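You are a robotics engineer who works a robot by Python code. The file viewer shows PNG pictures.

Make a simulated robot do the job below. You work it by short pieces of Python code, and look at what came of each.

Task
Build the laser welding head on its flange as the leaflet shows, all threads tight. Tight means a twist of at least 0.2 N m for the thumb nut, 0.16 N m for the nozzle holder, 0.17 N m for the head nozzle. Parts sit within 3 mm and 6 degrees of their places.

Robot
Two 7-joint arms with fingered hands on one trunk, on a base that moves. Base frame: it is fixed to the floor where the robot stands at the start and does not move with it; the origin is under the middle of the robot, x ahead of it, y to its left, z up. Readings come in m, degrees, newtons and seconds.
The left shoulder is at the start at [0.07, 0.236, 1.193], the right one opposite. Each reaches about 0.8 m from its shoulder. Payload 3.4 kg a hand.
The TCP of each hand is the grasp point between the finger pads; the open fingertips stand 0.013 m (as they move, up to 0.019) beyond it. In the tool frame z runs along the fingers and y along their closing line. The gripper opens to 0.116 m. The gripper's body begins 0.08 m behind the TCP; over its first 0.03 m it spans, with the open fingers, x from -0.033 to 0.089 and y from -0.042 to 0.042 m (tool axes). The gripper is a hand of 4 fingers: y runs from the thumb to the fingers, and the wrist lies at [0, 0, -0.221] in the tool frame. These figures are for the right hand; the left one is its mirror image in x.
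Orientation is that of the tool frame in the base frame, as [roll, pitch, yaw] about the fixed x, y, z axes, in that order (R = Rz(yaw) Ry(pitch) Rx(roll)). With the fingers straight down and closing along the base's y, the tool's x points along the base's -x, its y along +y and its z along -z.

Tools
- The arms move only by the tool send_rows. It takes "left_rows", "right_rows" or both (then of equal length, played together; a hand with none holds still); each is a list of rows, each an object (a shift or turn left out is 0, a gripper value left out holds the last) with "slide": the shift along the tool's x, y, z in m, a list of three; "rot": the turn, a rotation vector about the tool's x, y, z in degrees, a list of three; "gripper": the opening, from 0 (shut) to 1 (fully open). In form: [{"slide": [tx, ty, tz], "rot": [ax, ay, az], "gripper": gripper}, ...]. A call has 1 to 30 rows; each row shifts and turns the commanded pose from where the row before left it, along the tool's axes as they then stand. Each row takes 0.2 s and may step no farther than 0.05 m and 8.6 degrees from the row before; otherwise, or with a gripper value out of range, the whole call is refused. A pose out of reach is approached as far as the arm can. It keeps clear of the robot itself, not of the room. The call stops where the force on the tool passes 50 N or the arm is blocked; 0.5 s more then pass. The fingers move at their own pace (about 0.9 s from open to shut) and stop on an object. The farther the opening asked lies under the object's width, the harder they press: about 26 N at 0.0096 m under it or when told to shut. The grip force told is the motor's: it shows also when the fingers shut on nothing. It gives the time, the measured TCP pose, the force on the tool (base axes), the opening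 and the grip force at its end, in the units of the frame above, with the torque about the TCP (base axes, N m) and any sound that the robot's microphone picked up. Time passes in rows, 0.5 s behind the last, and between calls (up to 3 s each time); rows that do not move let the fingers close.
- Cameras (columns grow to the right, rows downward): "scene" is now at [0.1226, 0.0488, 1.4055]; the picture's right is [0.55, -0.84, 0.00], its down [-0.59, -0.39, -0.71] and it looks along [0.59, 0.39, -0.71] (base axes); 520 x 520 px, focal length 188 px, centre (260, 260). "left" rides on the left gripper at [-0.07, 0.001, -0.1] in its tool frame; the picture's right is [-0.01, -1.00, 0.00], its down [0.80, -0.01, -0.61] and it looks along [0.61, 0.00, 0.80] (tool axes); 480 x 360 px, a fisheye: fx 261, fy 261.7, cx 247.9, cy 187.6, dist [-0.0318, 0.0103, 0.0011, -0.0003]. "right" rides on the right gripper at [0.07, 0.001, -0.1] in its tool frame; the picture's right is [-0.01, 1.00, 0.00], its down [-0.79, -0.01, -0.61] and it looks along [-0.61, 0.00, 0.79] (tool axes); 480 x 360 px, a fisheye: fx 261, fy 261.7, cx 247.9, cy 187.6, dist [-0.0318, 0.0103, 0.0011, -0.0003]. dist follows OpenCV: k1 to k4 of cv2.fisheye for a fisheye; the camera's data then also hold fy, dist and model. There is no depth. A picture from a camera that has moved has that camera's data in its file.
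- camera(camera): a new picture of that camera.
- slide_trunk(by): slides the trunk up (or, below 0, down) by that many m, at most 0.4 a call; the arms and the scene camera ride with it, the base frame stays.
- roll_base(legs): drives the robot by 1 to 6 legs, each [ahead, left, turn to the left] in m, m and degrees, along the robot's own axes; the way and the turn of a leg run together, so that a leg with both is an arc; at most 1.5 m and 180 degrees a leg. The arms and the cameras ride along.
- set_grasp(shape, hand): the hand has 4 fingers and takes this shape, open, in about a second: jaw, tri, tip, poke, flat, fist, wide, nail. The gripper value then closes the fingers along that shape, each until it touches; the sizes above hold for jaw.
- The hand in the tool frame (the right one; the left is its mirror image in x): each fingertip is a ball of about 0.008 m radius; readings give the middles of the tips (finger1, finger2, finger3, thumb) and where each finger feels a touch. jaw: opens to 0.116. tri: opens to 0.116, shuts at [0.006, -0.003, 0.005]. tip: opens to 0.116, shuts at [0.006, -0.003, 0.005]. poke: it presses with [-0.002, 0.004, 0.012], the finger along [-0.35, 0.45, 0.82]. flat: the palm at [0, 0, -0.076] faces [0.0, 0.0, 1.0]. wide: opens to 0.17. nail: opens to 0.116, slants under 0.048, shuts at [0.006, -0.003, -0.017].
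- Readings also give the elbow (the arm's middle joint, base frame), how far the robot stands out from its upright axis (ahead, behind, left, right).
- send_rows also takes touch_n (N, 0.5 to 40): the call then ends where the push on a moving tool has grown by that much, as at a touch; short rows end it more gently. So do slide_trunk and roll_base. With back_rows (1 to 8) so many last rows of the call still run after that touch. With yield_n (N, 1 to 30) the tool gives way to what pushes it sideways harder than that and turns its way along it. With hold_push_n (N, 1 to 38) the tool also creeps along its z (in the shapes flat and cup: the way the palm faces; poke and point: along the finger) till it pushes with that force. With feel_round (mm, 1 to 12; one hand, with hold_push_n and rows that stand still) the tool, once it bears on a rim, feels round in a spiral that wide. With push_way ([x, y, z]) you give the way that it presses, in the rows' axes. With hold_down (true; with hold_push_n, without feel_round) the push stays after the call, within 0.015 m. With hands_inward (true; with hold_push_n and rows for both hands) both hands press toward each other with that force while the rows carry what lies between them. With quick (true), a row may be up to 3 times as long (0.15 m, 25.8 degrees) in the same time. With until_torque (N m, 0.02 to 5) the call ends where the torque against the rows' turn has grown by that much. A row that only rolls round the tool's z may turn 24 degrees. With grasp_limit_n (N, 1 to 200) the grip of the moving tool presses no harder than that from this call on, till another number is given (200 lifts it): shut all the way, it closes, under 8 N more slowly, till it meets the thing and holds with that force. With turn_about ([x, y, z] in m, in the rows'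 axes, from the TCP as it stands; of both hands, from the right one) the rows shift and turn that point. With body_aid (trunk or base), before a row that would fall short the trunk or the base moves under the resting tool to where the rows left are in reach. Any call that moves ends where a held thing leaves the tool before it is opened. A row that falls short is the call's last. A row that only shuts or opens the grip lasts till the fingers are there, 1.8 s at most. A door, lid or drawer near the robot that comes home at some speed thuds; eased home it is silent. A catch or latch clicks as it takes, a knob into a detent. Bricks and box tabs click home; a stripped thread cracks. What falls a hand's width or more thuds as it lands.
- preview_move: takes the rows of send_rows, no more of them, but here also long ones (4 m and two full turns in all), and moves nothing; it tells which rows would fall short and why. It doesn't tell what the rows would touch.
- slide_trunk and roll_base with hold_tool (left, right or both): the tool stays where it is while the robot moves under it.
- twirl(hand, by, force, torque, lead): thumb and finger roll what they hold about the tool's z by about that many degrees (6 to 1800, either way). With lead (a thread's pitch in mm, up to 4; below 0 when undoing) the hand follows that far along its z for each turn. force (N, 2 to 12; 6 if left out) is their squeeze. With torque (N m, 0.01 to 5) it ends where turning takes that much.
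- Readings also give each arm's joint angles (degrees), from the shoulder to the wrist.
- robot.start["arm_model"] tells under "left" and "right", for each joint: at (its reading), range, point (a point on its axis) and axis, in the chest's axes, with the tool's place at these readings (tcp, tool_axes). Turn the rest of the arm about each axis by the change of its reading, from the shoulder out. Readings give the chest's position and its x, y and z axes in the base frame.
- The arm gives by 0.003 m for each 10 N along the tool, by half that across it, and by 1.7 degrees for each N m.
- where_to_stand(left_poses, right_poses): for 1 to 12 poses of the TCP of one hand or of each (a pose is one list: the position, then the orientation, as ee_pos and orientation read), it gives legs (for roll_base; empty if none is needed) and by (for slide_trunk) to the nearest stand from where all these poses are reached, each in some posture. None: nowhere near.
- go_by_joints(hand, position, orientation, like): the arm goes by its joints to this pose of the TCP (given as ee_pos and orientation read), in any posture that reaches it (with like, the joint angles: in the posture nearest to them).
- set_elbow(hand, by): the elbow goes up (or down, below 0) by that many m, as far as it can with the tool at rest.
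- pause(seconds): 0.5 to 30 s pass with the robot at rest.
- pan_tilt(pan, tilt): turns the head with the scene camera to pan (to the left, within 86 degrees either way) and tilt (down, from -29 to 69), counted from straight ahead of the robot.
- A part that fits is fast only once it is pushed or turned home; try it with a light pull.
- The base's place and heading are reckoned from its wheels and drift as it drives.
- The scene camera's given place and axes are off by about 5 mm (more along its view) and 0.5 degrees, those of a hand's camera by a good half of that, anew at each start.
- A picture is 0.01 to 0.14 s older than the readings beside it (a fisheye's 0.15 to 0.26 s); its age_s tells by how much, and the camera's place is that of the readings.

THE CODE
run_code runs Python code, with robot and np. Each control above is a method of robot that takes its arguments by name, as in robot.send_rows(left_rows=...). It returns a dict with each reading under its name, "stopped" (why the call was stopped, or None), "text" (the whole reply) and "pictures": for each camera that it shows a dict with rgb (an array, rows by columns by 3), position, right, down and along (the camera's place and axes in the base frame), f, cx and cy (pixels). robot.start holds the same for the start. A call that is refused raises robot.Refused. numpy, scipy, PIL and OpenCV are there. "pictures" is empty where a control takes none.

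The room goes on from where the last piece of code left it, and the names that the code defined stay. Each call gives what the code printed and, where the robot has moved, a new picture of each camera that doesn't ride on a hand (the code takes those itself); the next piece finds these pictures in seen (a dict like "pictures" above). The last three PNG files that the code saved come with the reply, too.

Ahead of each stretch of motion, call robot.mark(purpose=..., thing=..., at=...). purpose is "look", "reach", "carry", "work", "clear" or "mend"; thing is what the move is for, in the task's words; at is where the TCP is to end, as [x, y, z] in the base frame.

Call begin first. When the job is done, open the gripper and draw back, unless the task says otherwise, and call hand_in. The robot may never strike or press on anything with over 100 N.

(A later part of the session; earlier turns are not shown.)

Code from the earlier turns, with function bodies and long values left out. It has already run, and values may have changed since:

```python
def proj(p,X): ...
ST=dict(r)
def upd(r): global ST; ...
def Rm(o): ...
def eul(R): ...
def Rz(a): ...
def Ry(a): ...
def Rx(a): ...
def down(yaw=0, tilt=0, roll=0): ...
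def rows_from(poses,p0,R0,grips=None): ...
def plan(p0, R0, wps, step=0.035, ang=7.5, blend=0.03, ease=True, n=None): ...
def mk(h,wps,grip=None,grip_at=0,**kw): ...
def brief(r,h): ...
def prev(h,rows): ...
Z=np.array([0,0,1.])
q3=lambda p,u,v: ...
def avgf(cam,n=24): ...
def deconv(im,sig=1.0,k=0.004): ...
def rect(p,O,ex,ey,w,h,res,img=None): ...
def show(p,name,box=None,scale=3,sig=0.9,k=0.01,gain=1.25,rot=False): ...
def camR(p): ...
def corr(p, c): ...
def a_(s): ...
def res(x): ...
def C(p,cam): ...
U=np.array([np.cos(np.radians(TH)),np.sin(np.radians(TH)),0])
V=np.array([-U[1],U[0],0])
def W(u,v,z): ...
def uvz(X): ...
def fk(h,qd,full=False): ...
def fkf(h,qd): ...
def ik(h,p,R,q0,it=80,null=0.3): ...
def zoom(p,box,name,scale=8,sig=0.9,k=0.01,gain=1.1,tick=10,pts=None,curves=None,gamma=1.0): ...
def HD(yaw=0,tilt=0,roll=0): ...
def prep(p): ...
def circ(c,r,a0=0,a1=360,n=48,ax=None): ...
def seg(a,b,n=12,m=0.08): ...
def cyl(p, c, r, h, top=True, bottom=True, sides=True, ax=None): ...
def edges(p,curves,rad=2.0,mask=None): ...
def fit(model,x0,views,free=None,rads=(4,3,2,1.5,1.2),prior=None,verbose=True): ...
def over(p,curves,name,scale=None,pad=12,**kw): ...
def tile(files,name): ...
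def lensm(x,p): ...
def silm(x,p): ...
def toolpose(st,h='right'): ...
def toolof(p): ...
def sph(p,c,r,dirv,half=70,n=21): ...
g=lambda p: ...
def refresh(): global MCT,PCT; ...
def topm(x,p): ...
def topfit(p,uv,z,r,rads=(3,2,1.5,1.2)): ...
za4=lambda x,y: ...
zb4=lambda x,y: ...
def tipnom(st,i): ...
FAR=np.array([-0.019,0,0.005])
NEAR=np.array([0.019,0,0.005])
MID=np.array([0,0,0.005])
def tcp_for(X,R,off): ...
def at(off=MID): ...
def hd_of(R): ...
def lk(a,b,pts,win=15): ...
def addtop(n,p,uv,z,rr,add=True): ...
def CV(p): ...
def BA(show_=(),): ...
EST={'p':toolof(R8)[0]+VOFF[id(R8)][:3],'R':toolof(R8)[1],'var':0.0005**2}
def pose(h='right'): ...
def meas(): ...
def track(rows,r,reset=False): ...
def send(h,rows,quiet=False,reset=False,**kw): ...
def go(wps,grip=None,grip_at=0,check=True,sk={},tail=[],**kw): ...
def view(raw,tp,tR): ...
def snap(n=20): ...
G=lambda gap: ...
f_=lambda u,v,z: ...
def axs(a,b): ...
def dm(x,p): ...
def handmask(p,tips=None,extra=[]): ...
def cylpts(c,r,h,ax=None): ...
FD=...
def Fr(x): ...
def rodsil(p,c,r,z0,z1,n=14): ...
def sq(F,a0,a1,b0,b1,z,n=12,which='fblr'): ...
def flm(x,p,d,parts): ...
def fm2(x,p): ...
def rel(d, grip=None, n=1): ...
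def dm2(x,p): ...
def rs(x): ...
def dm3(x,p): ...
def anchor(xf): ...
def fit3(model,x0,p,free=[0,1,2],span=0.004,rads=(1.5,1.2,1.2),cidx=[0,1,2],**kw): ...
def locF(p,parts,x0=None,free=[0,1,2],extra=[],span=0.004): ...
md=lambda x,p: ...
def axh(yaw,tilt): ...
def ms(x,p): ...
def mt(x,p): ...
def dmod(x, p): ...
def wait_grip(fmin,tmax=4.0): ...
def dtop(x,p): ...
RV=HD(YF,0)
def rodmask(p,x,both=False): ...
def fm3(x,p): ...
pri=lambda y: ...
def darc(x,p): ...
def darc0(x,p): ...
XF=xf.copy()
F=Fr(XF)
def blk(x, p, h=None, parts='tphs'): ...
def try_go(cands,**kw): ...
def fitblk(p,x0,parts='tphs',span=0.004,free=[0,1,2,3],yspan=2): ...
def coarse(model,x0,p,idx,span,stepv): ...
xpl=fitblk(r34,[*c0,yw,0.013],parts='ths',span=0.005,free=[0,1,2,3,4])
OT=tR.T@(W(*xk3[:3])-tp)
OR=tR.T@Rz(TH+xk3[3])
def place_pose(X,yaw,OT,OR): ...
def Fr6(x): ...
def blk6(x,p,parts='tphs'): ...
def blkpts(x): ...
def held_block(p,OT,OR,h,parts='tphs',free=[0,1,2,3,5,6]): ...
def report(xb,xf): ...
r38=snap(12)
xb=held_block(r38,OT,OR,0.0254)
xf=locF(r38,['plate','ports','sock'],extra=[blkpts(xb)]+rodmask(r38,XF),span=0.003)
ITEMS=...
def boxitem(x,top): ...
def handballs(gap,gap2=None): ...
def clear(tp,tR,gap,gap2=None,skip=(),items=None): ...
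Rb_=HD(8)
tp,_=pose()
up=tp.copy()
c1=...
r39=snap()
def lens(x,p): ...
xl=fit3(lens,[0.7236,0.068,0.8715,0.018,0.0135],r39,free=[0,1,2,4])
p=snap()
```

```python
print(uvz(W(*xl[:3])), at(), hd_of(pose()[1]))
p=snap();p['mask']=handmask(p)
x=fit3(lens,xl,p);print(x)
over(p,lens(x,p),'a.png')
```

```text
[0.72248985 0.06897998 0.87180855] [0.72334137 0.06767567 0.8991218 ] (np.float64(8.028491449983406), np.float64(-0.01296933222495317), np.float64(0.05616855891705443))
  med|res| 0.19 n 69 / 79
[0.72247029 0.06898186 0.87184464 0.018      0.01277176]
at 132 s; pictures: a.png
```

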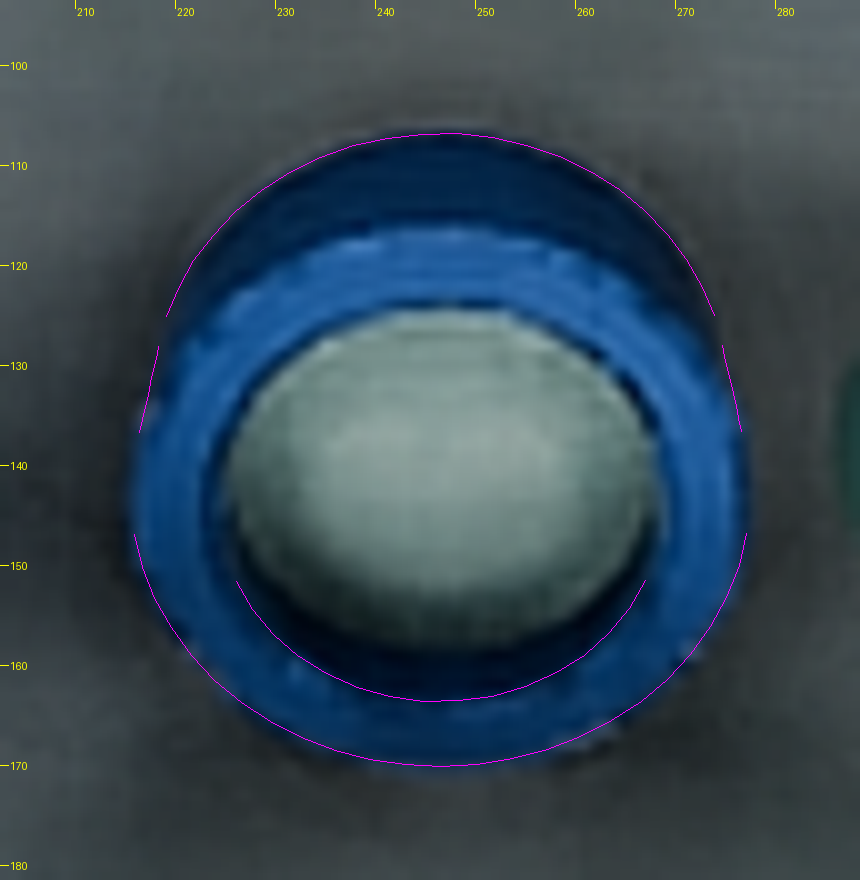

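```python
Rb_=HD(8)
tp=tcp_for(W(x[0],x[1],x[2]-0.0035),Rb_,MID)
print(clear(tp,Rb_,0.038,skip=('blue',)))
robot.mark(purpose='reach',thing='blue lens',at=tp.tolist())
r=go([(tp,Rb_)],step=0.02,tail=[{}])
r=send('right',[{'gripper':0.0},{},{}],grasp_limit_n=15)
wait_grip(9,3)
p=snap();p['mask']=handmask(p);show(p,'a.png')
```

```text
[('holder', np.float64(10.6)), ('nozzle', np.float64(11.5))]
t=132.9 stop=None F=[0.3, -0.5, 0.1] T=[-0.03, 0.04, 0.0] gap=0.0378 gf=0.1 J=[62.8, 117.7, -92.9, 105.4, 95.7, -60.7, -61.9] elb=[ 0.49 -0.06  1.24]
   n 5 tcp [0.7224 0.0692 0.8731] inn [-0.1  0.5 -0.5] hd [ 8.04 -0.01  0.06] tips [[19.4, 26.8, 5.6], [-19.5, 27.1, 4.4], [-19.3, -26.9, 4.7], [18.3, -26.7, 4.4]]
t=134.7 stop=None F=[-0.2, -0.2, -0.2] T=[-0.04, 0.05, -0.01] gap=0.0155 gf=15.3 J=[62.8, 117.7, -92.9, 105.4, 95.7, -60.7, -61.9] elb=[ 0.49 -0.06  1.24]
   n 3 tcp [0.7224 0.0692 0.8731] inn [-0.2  0.5 -0.3] hd [ 8.04 -0.01  0.06] tips [[19.5, 13.2, 4.3], [-18.4, 10.3, 2.3], [-19.2, -12.7, 2.9], [19.0, -10.9, 1.9]]
   left_mean force : [0.03, -0.01, -0.07]
   right_mean force : [0.12, 0.0, 0.04]
   right_touch : [[0.0153, 0.0099, 0.0051], [-0.0149, 0.0087, 0.0047], [-0.0146, -0.0095, 0.0038], [0.0149, -0.0098, 0.0041]]
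  grip 15.3 gap 0.0155 t 0.0 tips [[19.5, 13.2, 4.3], [-18.4, 10.3, 2.3], [-19.2, -12.7, 2.9], [19.0, -10.9, 1.9]] touch [[0.0153, 0.0099, 0.0051], [-0.0149, 0.0087, 0.0047], [-0.0146, -0.0095, 0.0038], [0.0149, -0.0098, 0.0041]] F [-0.2, -0.2, -0.2]
at 135 s; pictures: scene, a.png
```

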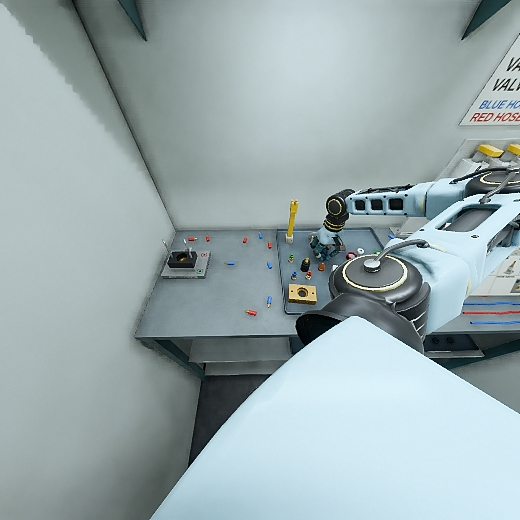

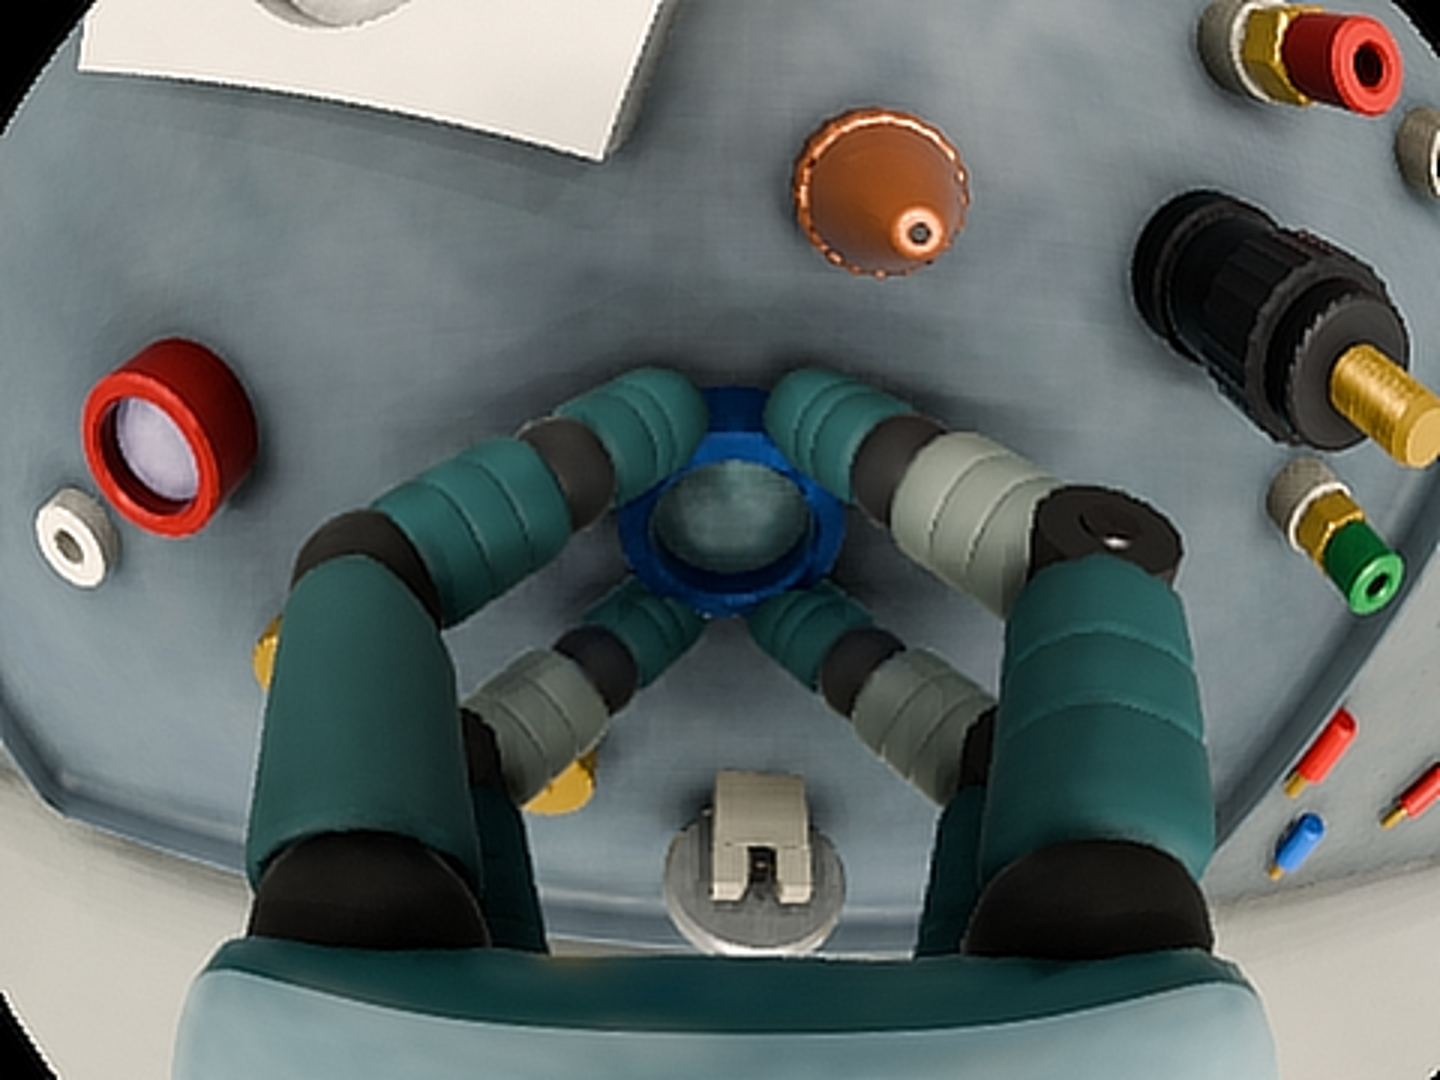

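```python
x2=fit3(lens,x,p,span=0.002)
tp,tR=pose();OL=tR.T@(W(*x2[:3])-tp);print(x2,OL)
def carry_path(u0,v0,zc,end_c,R0h=8):
    return [(W(u0-0.005,v0+0.005,0.945),HD(R0h+8)),(W(0.685,0.20,zc),HD(R0h+40)),(F(0,-0.13,0.145),HD(82)),(tcp_for(F(0,0,0.136),RV,MID),RV),(tcp_for(F(0,0,end_c),RV,MID),RV)]
wps=carry_path(0.7224,0.069,1.0,0.052)
ps=plan(*pose(),wps,step=0.045,ang=8,blend=0.025)
for a,b in ps: print((uvz(a)).round(3),np.round(hd_of(b)[0]),clear(a,b,0.016,skip=('blue',)))
print(robot.preview_move(right_rows=mk('right',wps,step=0.045,ang=8,blend=0.025))['text'])
```

```text
med|res| 0.1 n 14 / 79
[0.72110996 0.06899635 0.8735326  0.018      0.01277176] [ 1.33483952e-03 -2.98960571e-05 -4.04978608e-04]
[0.721 0.071 0.894] 10.0 [('nozzle', np.float64(17.0)), ('holder', np.float64(24.8))]
[0.718 0.074 0.935] 15.0 [('nozzle', np.float64(40.6)), ('holder', np.float64(47.5))]
[0.711 0.098 0.955] 22.0 [('holder', np.float64(44.8)), ('nozzle', np.float64(60.2))]
[0.704 0.128 0.969] 30.0 [('holder', np.float64(42.7)), ('arm', np.float64(71.2))]
[0.696 0.158 0.982] 37.0 [('holder', np.float64(55.4)), ('arm', np.float64(63.6))]
[0.688 0.188 0.995] 45.0 [('arm', np.float64(52.5)), ('holder', np.float64(70.2))]
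[0.684 0.226 1.004] 52.0 [('arm', np.float64(56.7)), ('holder', np.float64(92.0))]
[0.681 0.269 1.01 ] 58.0 [('arm', np.float64(81.6)), ('fitG', np.float64(118.4))]
[0.679 0.312 1.016] 63.0 [('arm', np.float64(104.9)), ('fitG', np.float64(144.7))]
[0.677 0.355 1.023] 69.0 [('arm', np.float64(138.3)), ('wallB', np.float64(149.9))]
[0.675 0.398 1.029] 75.0 [('wallB', np.float64(152.5)), ('arm', np.float64(177.5))]
[0.673 0.441 1.035] 81.0 [('wallB', np.float64(155.2)), ('wallL', np.float64(167.5))]
[0.673 0.484 1.035] 84.0 [('wallL', np.float64(124.2)), ('wallB', np.float64(155.3))]
[0.673 0.527 1.034] 87.0 [('wallL', np.float64(80.9)), ('wallB', np.float64(154.9))]
[0.673 0.568 1.03 ] 89.0 [('wallL', np.float64(40.1)), ('wallB', np.float64(154.5))]
[0.674 0.576 0.995] 89.0 [('wallL', np.float64(31.7)), ('wallB', np.float64(154.5))]
[0.674 0.576 0.963] 89.0 [('wallL', np.float64(31.7)), ('wallB', np.float64(154.5))]
[0.674 0.576 0.948] 89.0 [('wallL', np.float64(31.7)), ('wallB', np.float64(154.5))]
every row is in reach
right fingertips at the last pose, as now bent (base frame): [[0.476, 0.723, 0.943], [0.469, 0.76, 0.945], [0.49, 0.766, 0.943], [0.499, 0.729, 0.945]]
at 135 s; pictures: scene
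```

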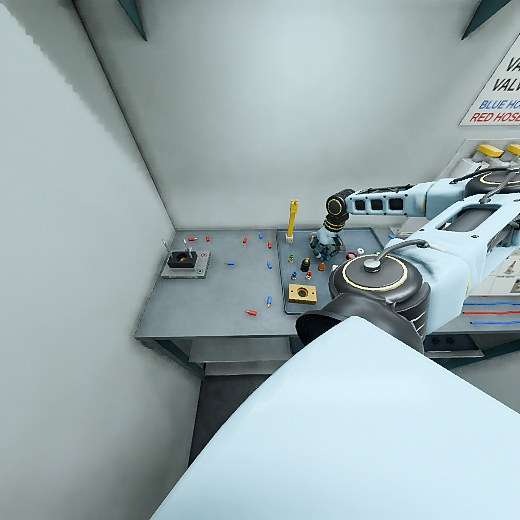

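```python
robot.mark(purpose='carry',thing='blue lens',at=tcp_for(F(0,0,0.035),RV,MID).tolist())
r=try_go([wps],step=0.045,ang=8,blend=0.025)
p=snap();show(p,'a.png')
```

```text
path 0 18
t=139.6 stop=None F=[0.7, 0.1, -0.3] T=[0.0, -0.01, 0.01] gap=0.0149 gf=15.0 J=[75.7, 31.1, -69.5, 64.9, 73.1, -96.1, -98.3] elb=[0.6  0.28 1.14]
   n 20 tcp [0.6748 0.5763 0.9476] inn [ 1.6 -0.  -0.6] hd [ 8.914e+01 -2.000e-02 -2.000e-01] tips [[19.2, 11.5, 4.7], [-19.3, 9.6, 3.6], [-18.7, -12.5, 2.7], [20.2, -10.2, 2.1]]
   left_mean force : [0.06, -0.05, 0.03]
   right_mean force : [0.1, 0.15, -0.53]
   right_touch : [[0.0146, 0.0087, 0.005], [-0.0145, 0.0081, 0.0085], [-0.0148, -0.0089, 0.0041], [0.0159, -0.0102, 0.0052]]
at 140 s; pictures: scene, a.png
```

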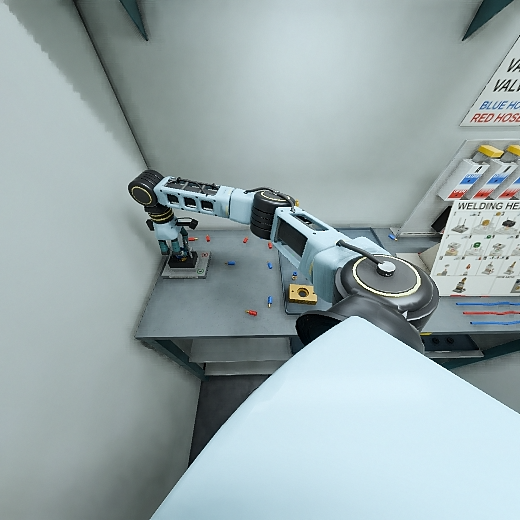

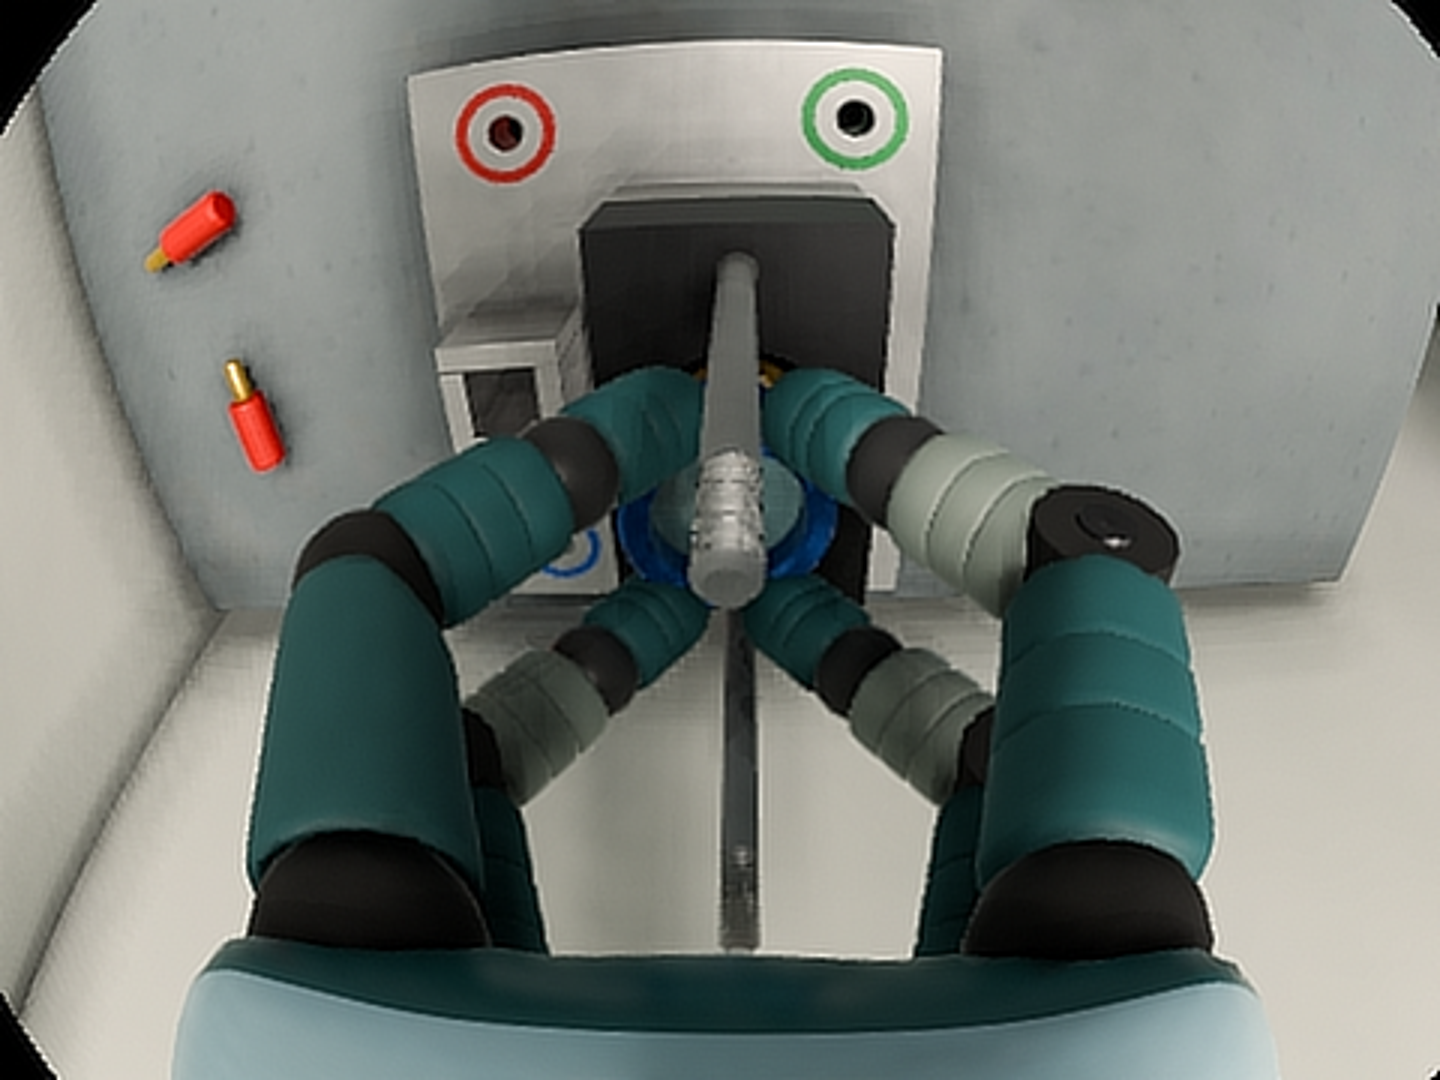

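```python
tp,tR=pose()
xblk=[*XF[:2],XF[2]+0.026,XF[3],0.026,0,0]
xf=locF(p,['plate','ports','sock'],extra=[blkpts(xblk)]+rodmask(p,XF))
print(xf,(xf-XF)*1e3)
# lens in hand
def lens2(x,p):
    c=W(*x[:3]);return [circ(c-Z*0.0008,x[3],n=60),circ(c,x[4],n=48)]
p['mask']=handmask(p,extra=rodmask(p,xf))
x0=[*uvz(tp+tR@np.array([0,0,0.0005])),0.018,0.0128]
x3=fit3(lens,x0,p,span=0.002);print(x3,tR.T@(W(*x3[:3])-tp))
over(p,lens(x3,p)+[circ(W(*xf[:3])+Z*0.026,0.0184)],'a.png')
over(p,flm(xf,p,FD,['plate','ports','sock'])+blk([*xf[:2],xf[2]+0.026,xf[3],0.026],p,parts='th'),'b.png')
```

```text
med|res| 0.17 n 117 / 212
[ 0.67414604  0.57528252  0.89097852 -0.53      ] [ 0.60968554 -1.03401261 -0.0856623   0.        ]
  med|res| 0.12 n 6 / 79
[0.67599149 0.56227945 0.95764854 0.018      0.0128    ] [ 0.01400326 -0.00148082 -0.01004483]
at 140 s; pictures: a.png, b.png
```

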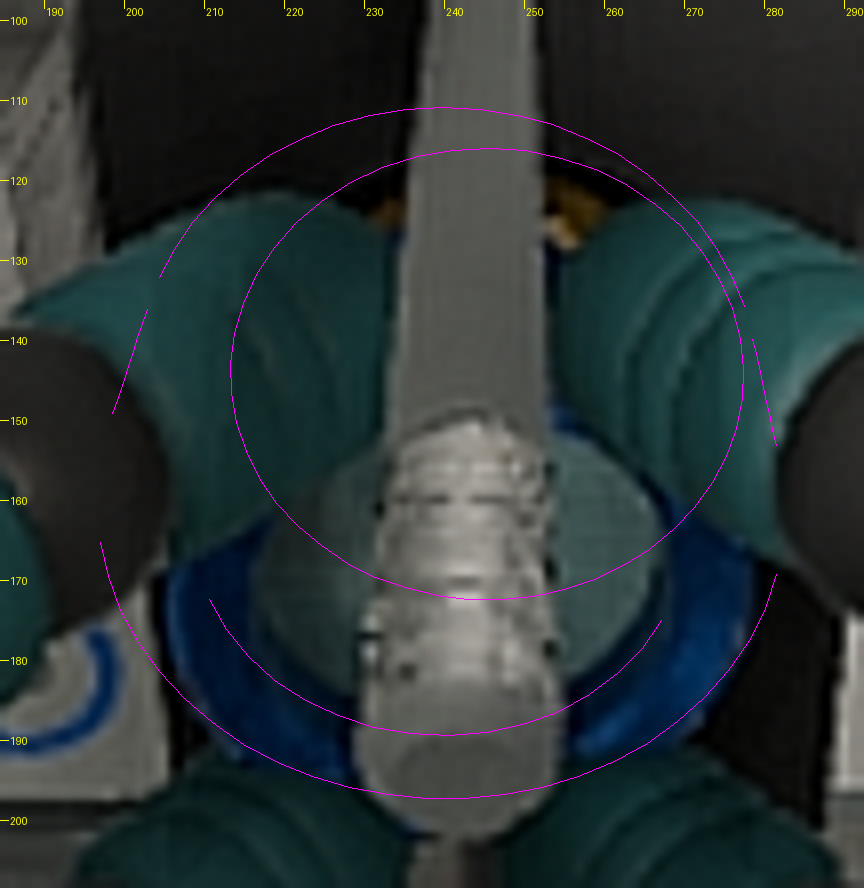

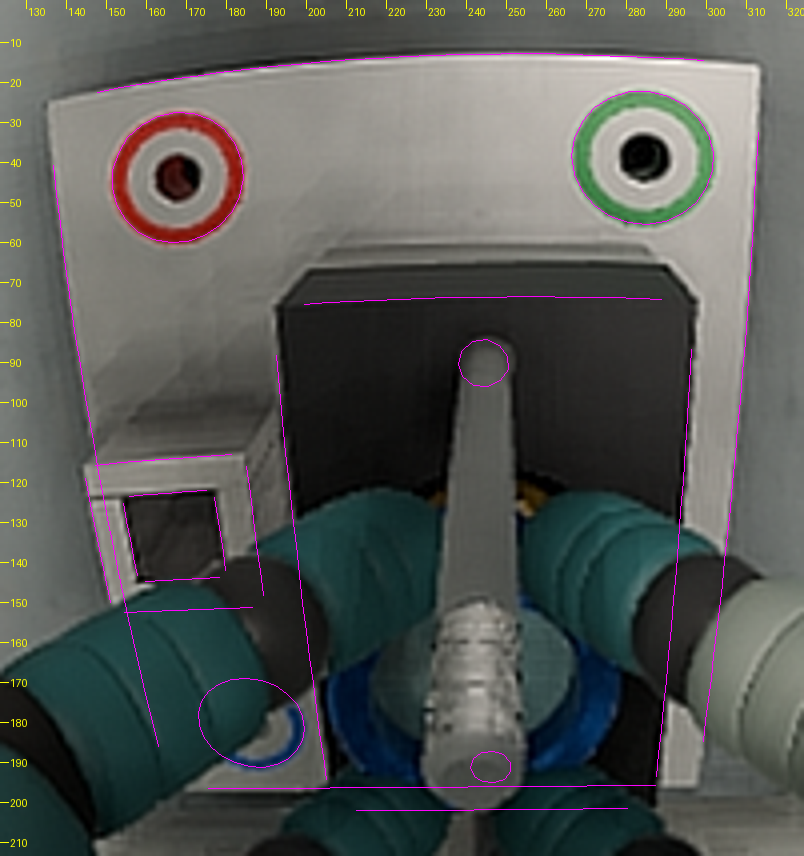

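```python
def ring_at(off): 
    c=tp+tR@np.array(off);return [circ(c-Z*0.0008,0.018,n=60),circ(c,0.0128,n=48)]
from scipy.optimize import least_squares
pts_o=np.array([[205.5,173],[279.2,172],[210,188],[274,186.5],[219,195.5],[265,193]]);pts_i=np.array([[216.5,172],[268.3,168]])
def res(o):
    a,b=[proj(p,c) for c in [circ(tp+tR@np.array(o)-Z*0.0008,0.018,n=720),circ(tp+tR@np.array(o),0.0128,n=720)]]
    return np.r_[[np.linalg.norm(a-q,axis=1).min() for q in pts_o],[np.linalg.norm(b-q,axis=1).min() for q in pts_i],(o[0]-0.0003)*500]
s=least_squares(res,[0.0003,-0.0005,0.0],diff_step=None,x_scale=0.001);print(s.x,s.fun)
over(p,ring_at(s.x),'a.png')
```

```text
[ 0.00068547 -0.00088678  0.00270943] [0.32844095 0.31284614 1.31371519 0.14941275 0.80821722 1.60606906
 1.04948039 0.61106989 0.19273326]
at 140 s; pictures: a.png
```

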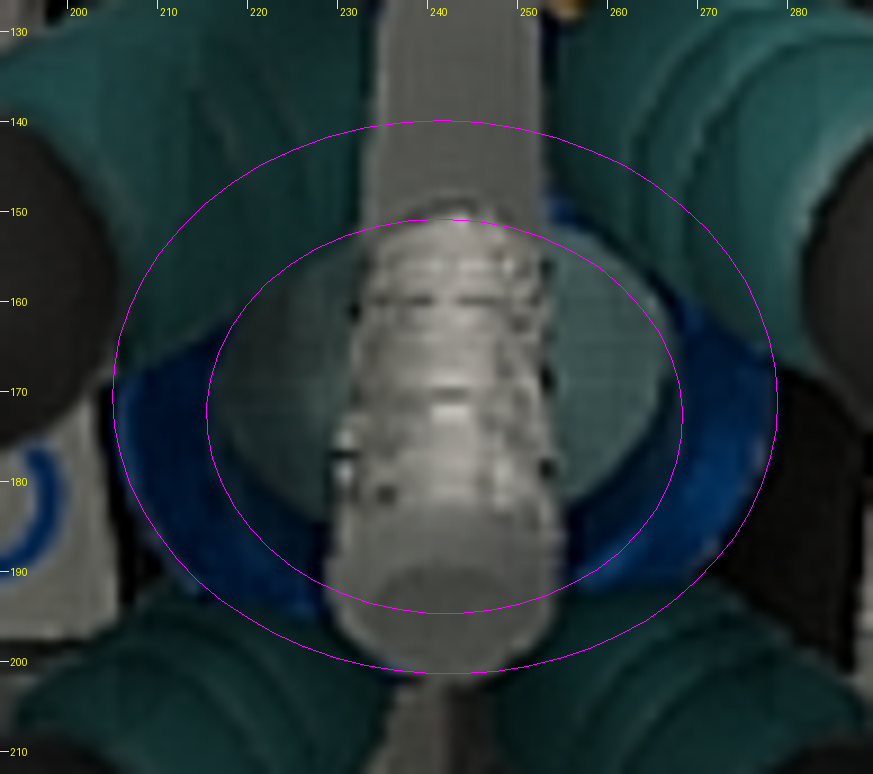

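```python
anchor(xf)
OL=np.array([0.0005,-0.0007,0.0022])
R_=pose()[1]
t1=tcp_for(F(0,0,0.026+0.016+0.003),R_,OL);t2=tcp_for(F(0,0,0.026+0.008+0.0015),R_,OL)
print(uvz(t1-pose()[0])*1e3)
r=send('right',rel(t1-pose()[0],n=1)+[{}])
r=send('right',rel(t2-pose()[0],n=3)+[{}],touch_n=2)
print((at(OL)-uvz(F(0,0,0.034)))*1e3)
p=snap();show(p,'a.png')
```

```text
anchor shift mm [-0.61  1.03  0.09]
[-1.30924783 -0.50603397 -9.41847946]
t=140.3 stop=None F=[-0.3, 0.7, -0.5] T=[-0.01, 0.02, 0.0] gap=0.0149 gf=14.8 J=[74.7, 31.4, -69.6, 65.4, 72.8, -95.3, -98.0] elb=[0.6  0.28 1.14]
   n 2 tcp [0.6729 0.5767 0.9382] inn [ 0.6 -1.8 -0.8] hd [89.13  0.   -0.2 ] tips [[19.2, 11.5, 4.7], [-19.3, 9.6, 3.6], [-18.7, -12.5, 2.7], [20.2, -10.2, 2.1]]
   right_touch : [[0.0156, 0.009, 0.0045], [-0.0149, 0.0072, 0.0076], [-0.0154, -0.0096, 0.0041], [0.0172, -0.0108, 0.0054]]
t=141.5 stop=stopped in row 3 (right hand): the force on the tool changed by as much as was asked; the commanded pose now lies on the row's line, as far along as the tool got F=[-3.0, 1.8, 2.9] T=[-0.04, 0.0, -0.01] gap=0.0148 gf=14.6 J=[74.4, 31.2, -69.6, 65.2, 72.5, -95.0, -98.1] elb=[0.6  0.28 1.14]
   n 4 tcp [0.6734 0.5769 0.9356] inn [0.6 0.1 6.8] hd [ 8.913e+01  3.000e-02 -1.100e-01] tips [[19.2, 10.6, 2.4], [-19.3, 9.6, 3.6], [-18.7, -12.5, 2.7], [20.2, -10.2, 2.1]]
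   right_touch : [[0.0141, 0.0069, 0.006], [-0.0154, 0.0096, 0.0096], [-0.0152, -0.0098, 0.0085], [0.0148, -0.0095, 0.0086]]
   stopped in row 3 (right hand) : the force on the tool changed by as much as was asked; the commanded pose now lies on the row's line, as far along as the tool got
[0.59143623 0.08498859 8.32543221]
at 141 s; pictures: scene, a.png
```

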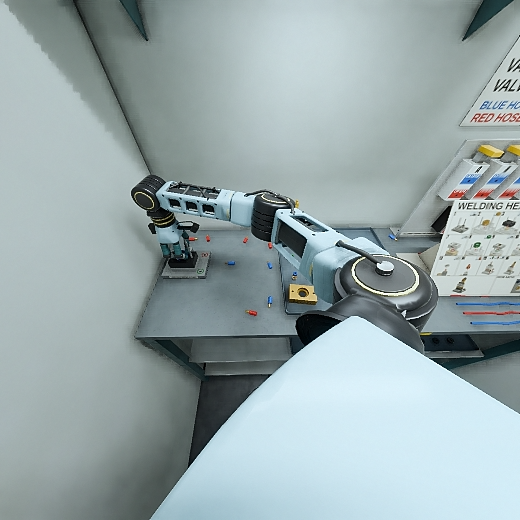

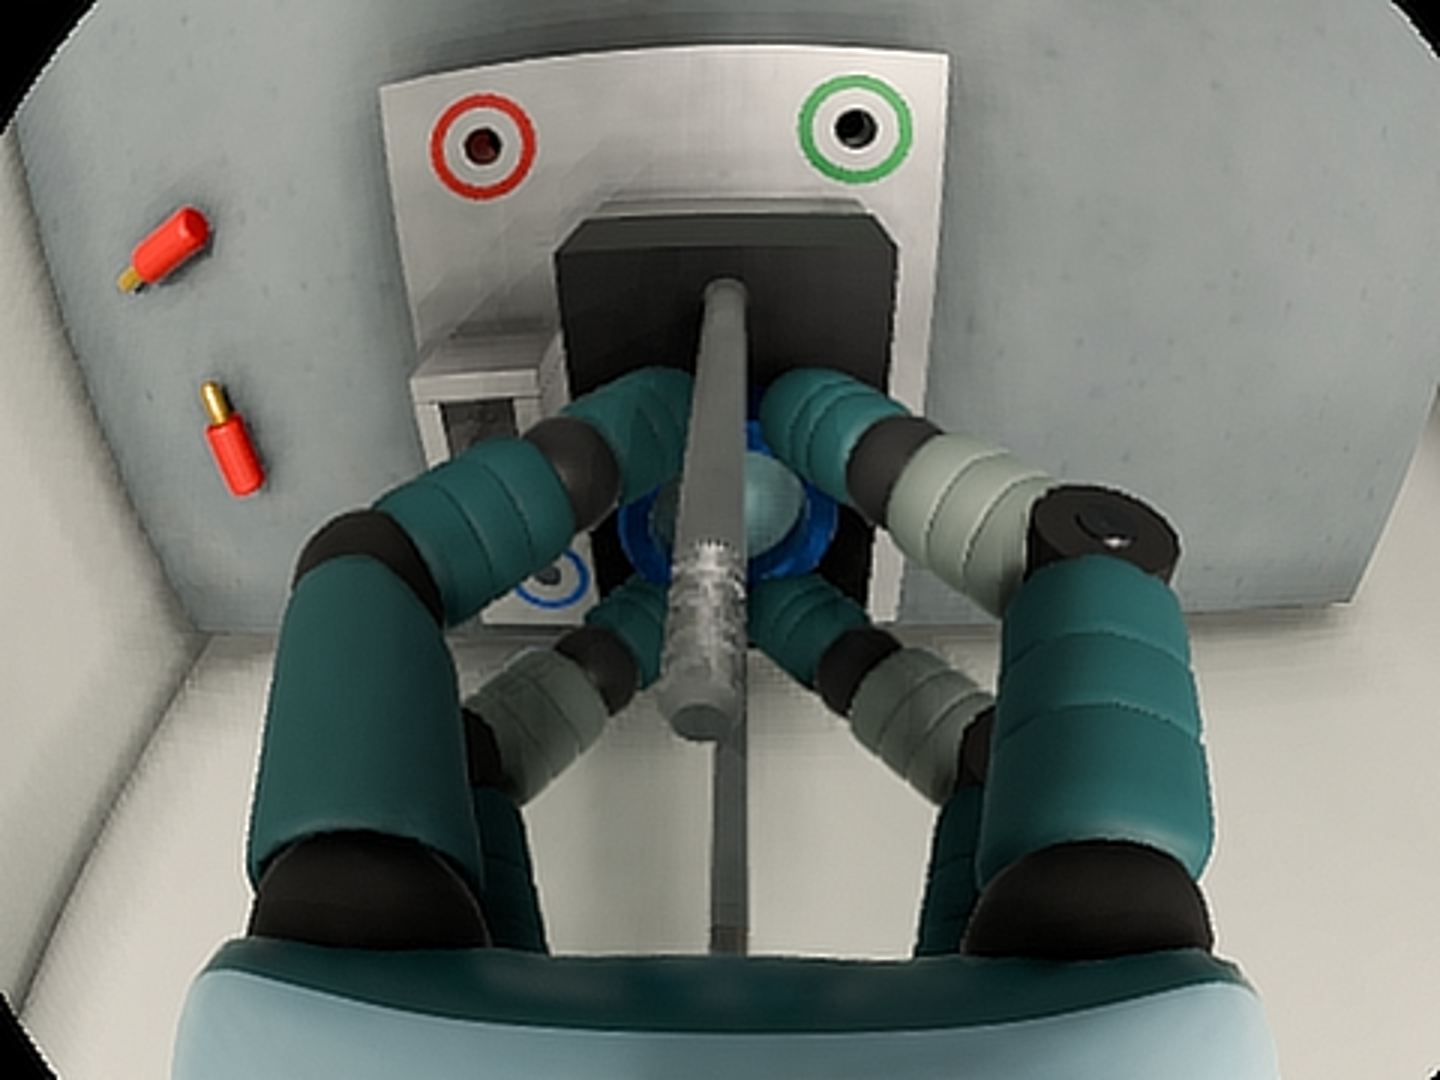

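```python
tp,tR=pose()
xf=locF(p,['plate','ports','sock'],extra=[blkpts(xblk)]+rodmask(p,XF))
print((xf-XF)*1e3)
print('lens-pocket',(uvz(tp+tR@OL)-xf[:3])*1e3, uvz(np.array(ST['right_force'])))
F_=Fr(xf)
over(p,ring_at(OL)+[circ(F_(0,0,0.026),0.0184)]+blk([*xf[:2],xf[2]+0.026,xf[3],0.026],p,parts='th')+[circ(F_(0,-0.033,0.108),0.002)],'a.png')
```

```text
med|res| 0.17 n 110 / 212
[0.71877912 0.90008243 0.25317529 0.        ]
lens-pocket [-0.12734289 -0.81509383 42.07225693] [-2.36523158  2.57792156  2.9       ]
at 141 s; pictures: a.png
```

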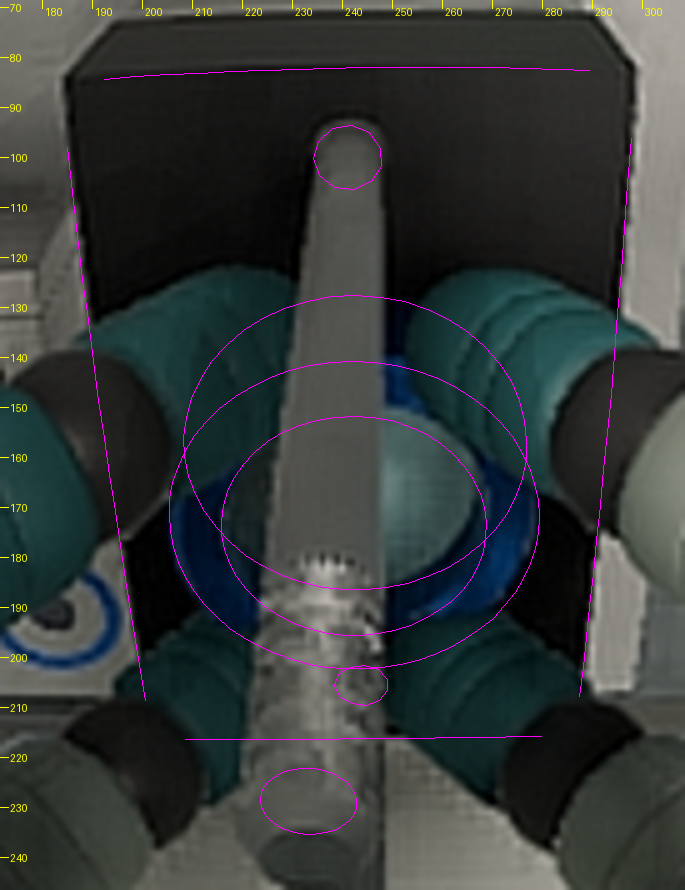

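```python
anchor(xf)
r=send('right',rel(-0.0005*U+0.001*V)+rel(-0.0065*Z,n=2)+[{}],touch_n=4)
print((at(OL)-uvz(F(0,0,0.034)))*1e3, uvz(np.array(ST['right_force'])))
p=snap();show(p,'a.png')
```

```text
anchor shift mm [-0.72 -0.9  -0.25]
t=142.8 stop=stopped in row 4 (right hand): the force on the tool changed by as much as was asked; the commanded pose now lies on the row's line, as far along as the tool got F=[-3.0, -1.7, 0.0] T=[-0.02, 0.02, -0.02] gap=0.0144 gf=15.2 J=[74.2, 30.9, -69.6, 64.7, 72.4, -94.9, -98.2] elb=[0.6  0.28 1.14]
   n 4 tcp [0.6729 0.5767 0.9324] inn [ 0.7 -0.3  3.6] hd [89.14 -0.1  -0.12] tips [[19.3, 10.0, 2.2], [-19.3, 9.6, 3.6], [-18.6, -10.4, 2.7], [20.2, -10.6, 0.9]]
   right_touch : [[0.0151, 0.0091, 0.01], [-0.0145, 0.0088, 0.011], [-0.0144, -0.0098, 0.0071], [0.016, -0.0095, 0.0083]]
   stopped in row 4 (right hand) : the force on the tool changed by as much as was asked; the commanded pose now lies on the row's line, as far along as the tool got
[ 0.04447239 -0.09056369  5.12427609] [-3.35928529 -0.77794752  0.        ]
at 143 s; pictures: scene, a.png
```

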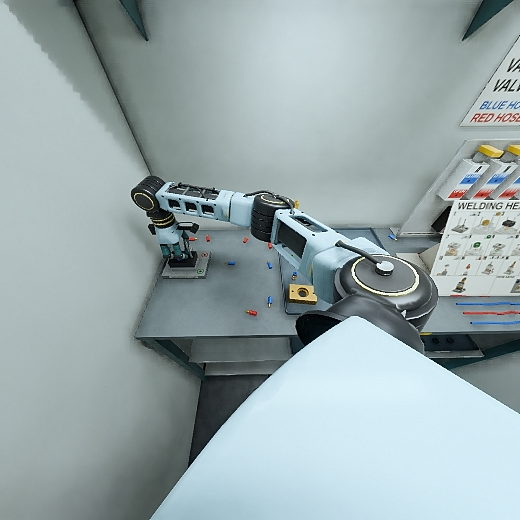

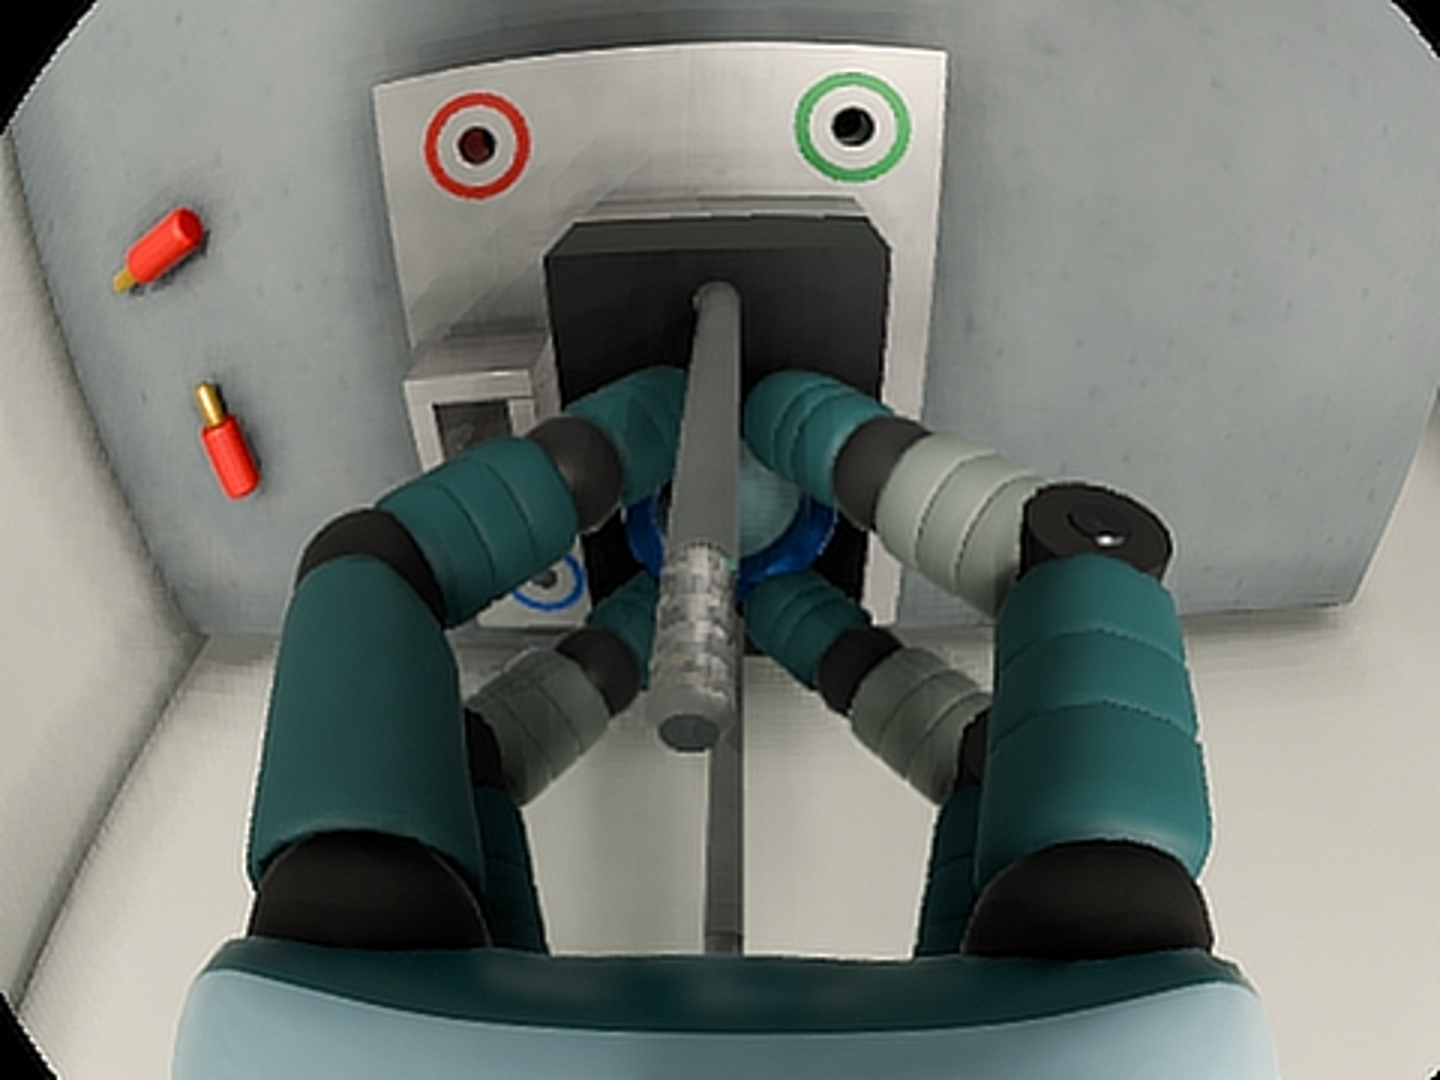

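```python
r=send('right',rel(-0.0007*U-0.0035*Z,n=2)+[{}],touch_n=4)
print((at(OL)-uvz(F(0,0,0.034)))*1e3, uvz(np.array(ST['right_force'])))
p=snap();show(p,'a.png')
```

```text
t=144.1 stop=stopped in row 3 (right hand): the force on the tool changed by as much as was asked; the commanded pose now lies on the row's line, as far along as the tool got F=[-1.2, -2.5, -1.0] T=[-0.08, 0.04, -0.02] gap=0.0144 gf=15.0 J=[74.2, 30.7, -69.6, 64.4, 72.3, -94.9, -98.3] elb=[0.6  0.28 1.14]
   n 3 tcp [0.6729 0.577  0.9321] inn [0.7 0.3 3.2] hd [89.14 -0.1  -0.12] tips [[19.3, 10.0, 2.2], [-19.3, 9.6, 3.6], [-18.6, -10.4, 2.7], [20.2, -10.6, 0.9]]
   right_touch : [[0.0146, 0.0094, 0.0106], [-0.0139, 0.0088, 0.0111], [-0.0141, -0.0096, 0.0067], [0.0158, -0.0086, 0.0089]]
   stopped in row 3 (right hand) : the force on the tool changed by as much as was asked; the commanded pose now lies on the row's line, as far along as the tool got
[0.01406268 0.17822257 4.82458808] [-1.86062204 -2.05623092 -1.        ]
at 144 s; pictures: scene, a.png
```

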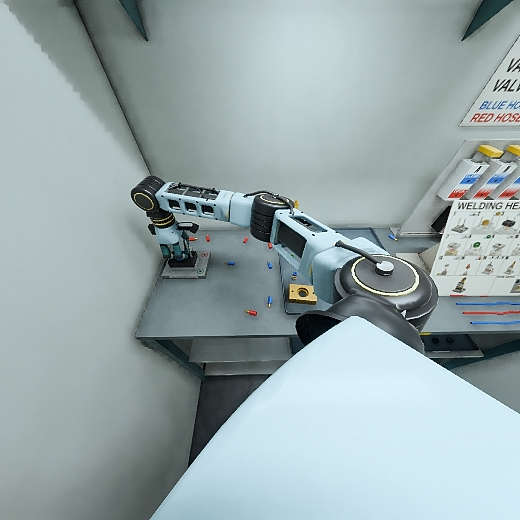

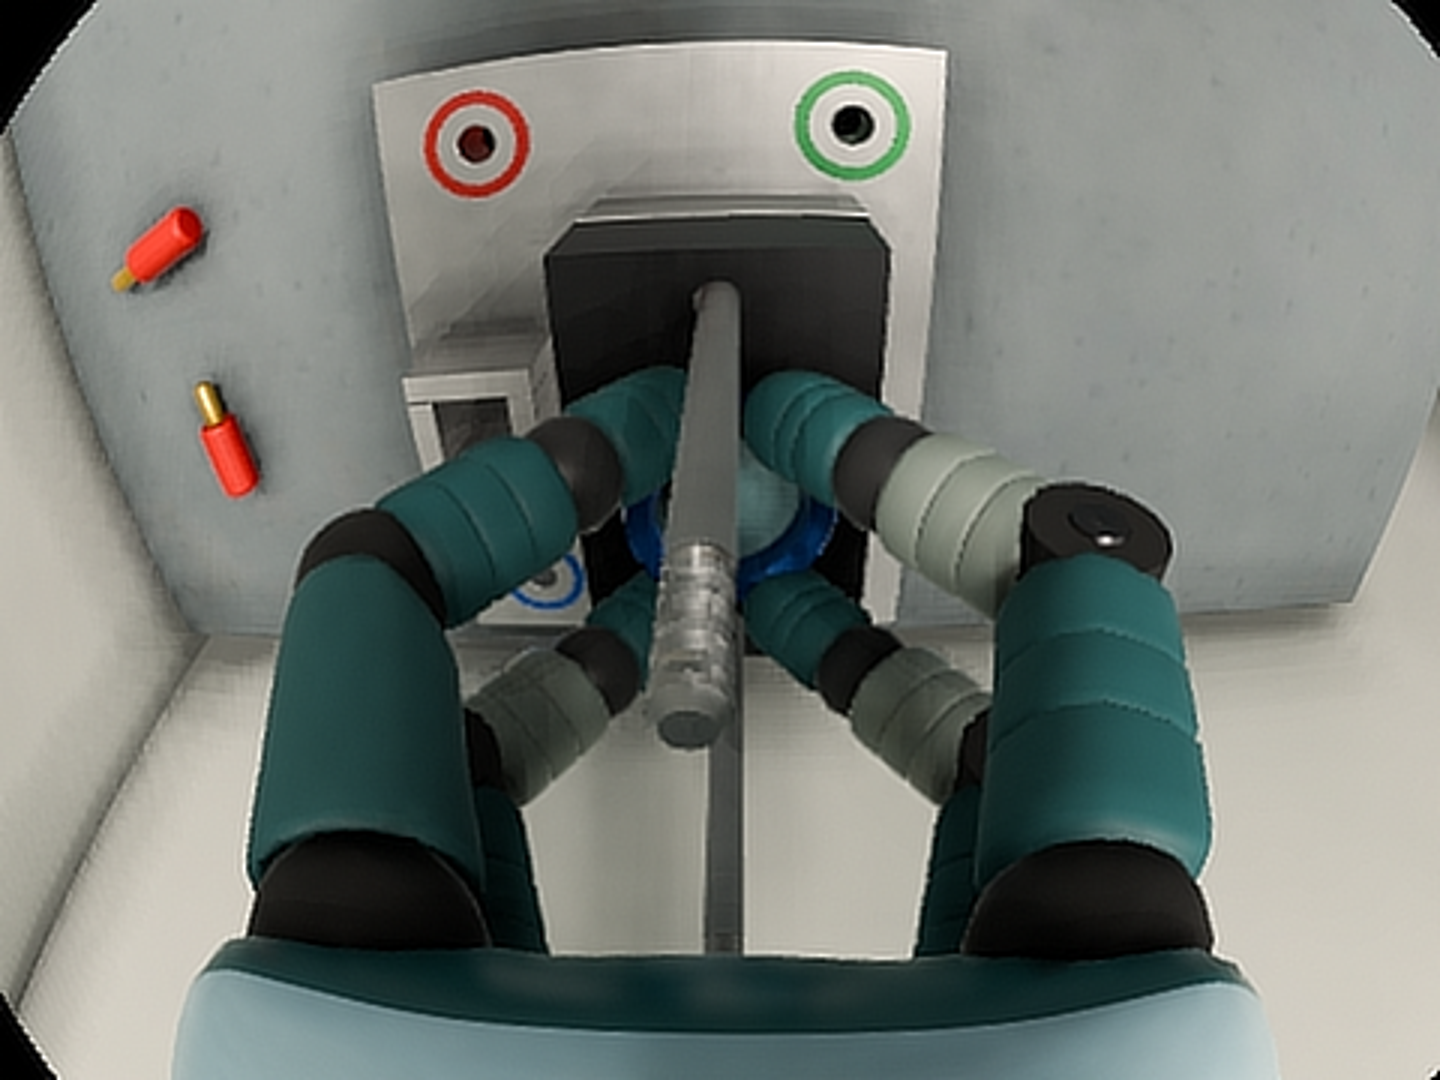

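```python
robot.mark(purpose='clear',thing='blue lens',at=tcp_for(F(0,0,0.14),RV,MID).tolist())
r=send('right',[{'gripper':G(0.036)},{},{}])
p=snap();show(p,'a.png')
tp,tR=pose()
xf=locF(p,['plate','ports','sock'],extra=[blkpts(xblk)]+rodmask(p,XF));print((xf-XF)*1e3)
p['mask']=handmask(p,extra=rodmask(p,xf))
x3=fit3(lens,[*xf[:2],xf[2]+0.034,0.018,0.0128],p,span=0.002);print((x3[:3]-xf[:3])*1e3)
over(p,lens([*xf[:2],xf[2]+0.034,0.018,0.0128],p),'b.png')
```

```text
t=145.5 stop=None F=[1.0, -0.4, 0.2] T=[0.01, 0.01, -0.01] gap=0.0369 gf=0.1 J=[74.0, 31.0, -69.5, 65.0, 72.2, -94.8, -98.1] elb=[0.6  0.28 1.14]
   n 3 tcp [0.6729 0.577  0.9321] inn [-0.4 -0.4  0.5] hd [89.14 -0.1  -0.12] tips [[19.2, 26.2, 4.7], [-19.0, 25.7, 5.6], [-19.9, -25.3, 5.2], [19.4, -26.6, 5.7]]
   left_mean force : [-0.03, 0.12, 0.13]
   right_mean force : [-0.17, -0.3, 0.25]
  med|res| 0.13 n 110 / 212
[ 0.88158862  0.16558424 -0.483181    0.        ]
  med|res| 0.3 n 33 / 79
[ 0.75591865  1.66016096 32.38507893]
at 146 s; pictures: scene, a.png, b.png
```

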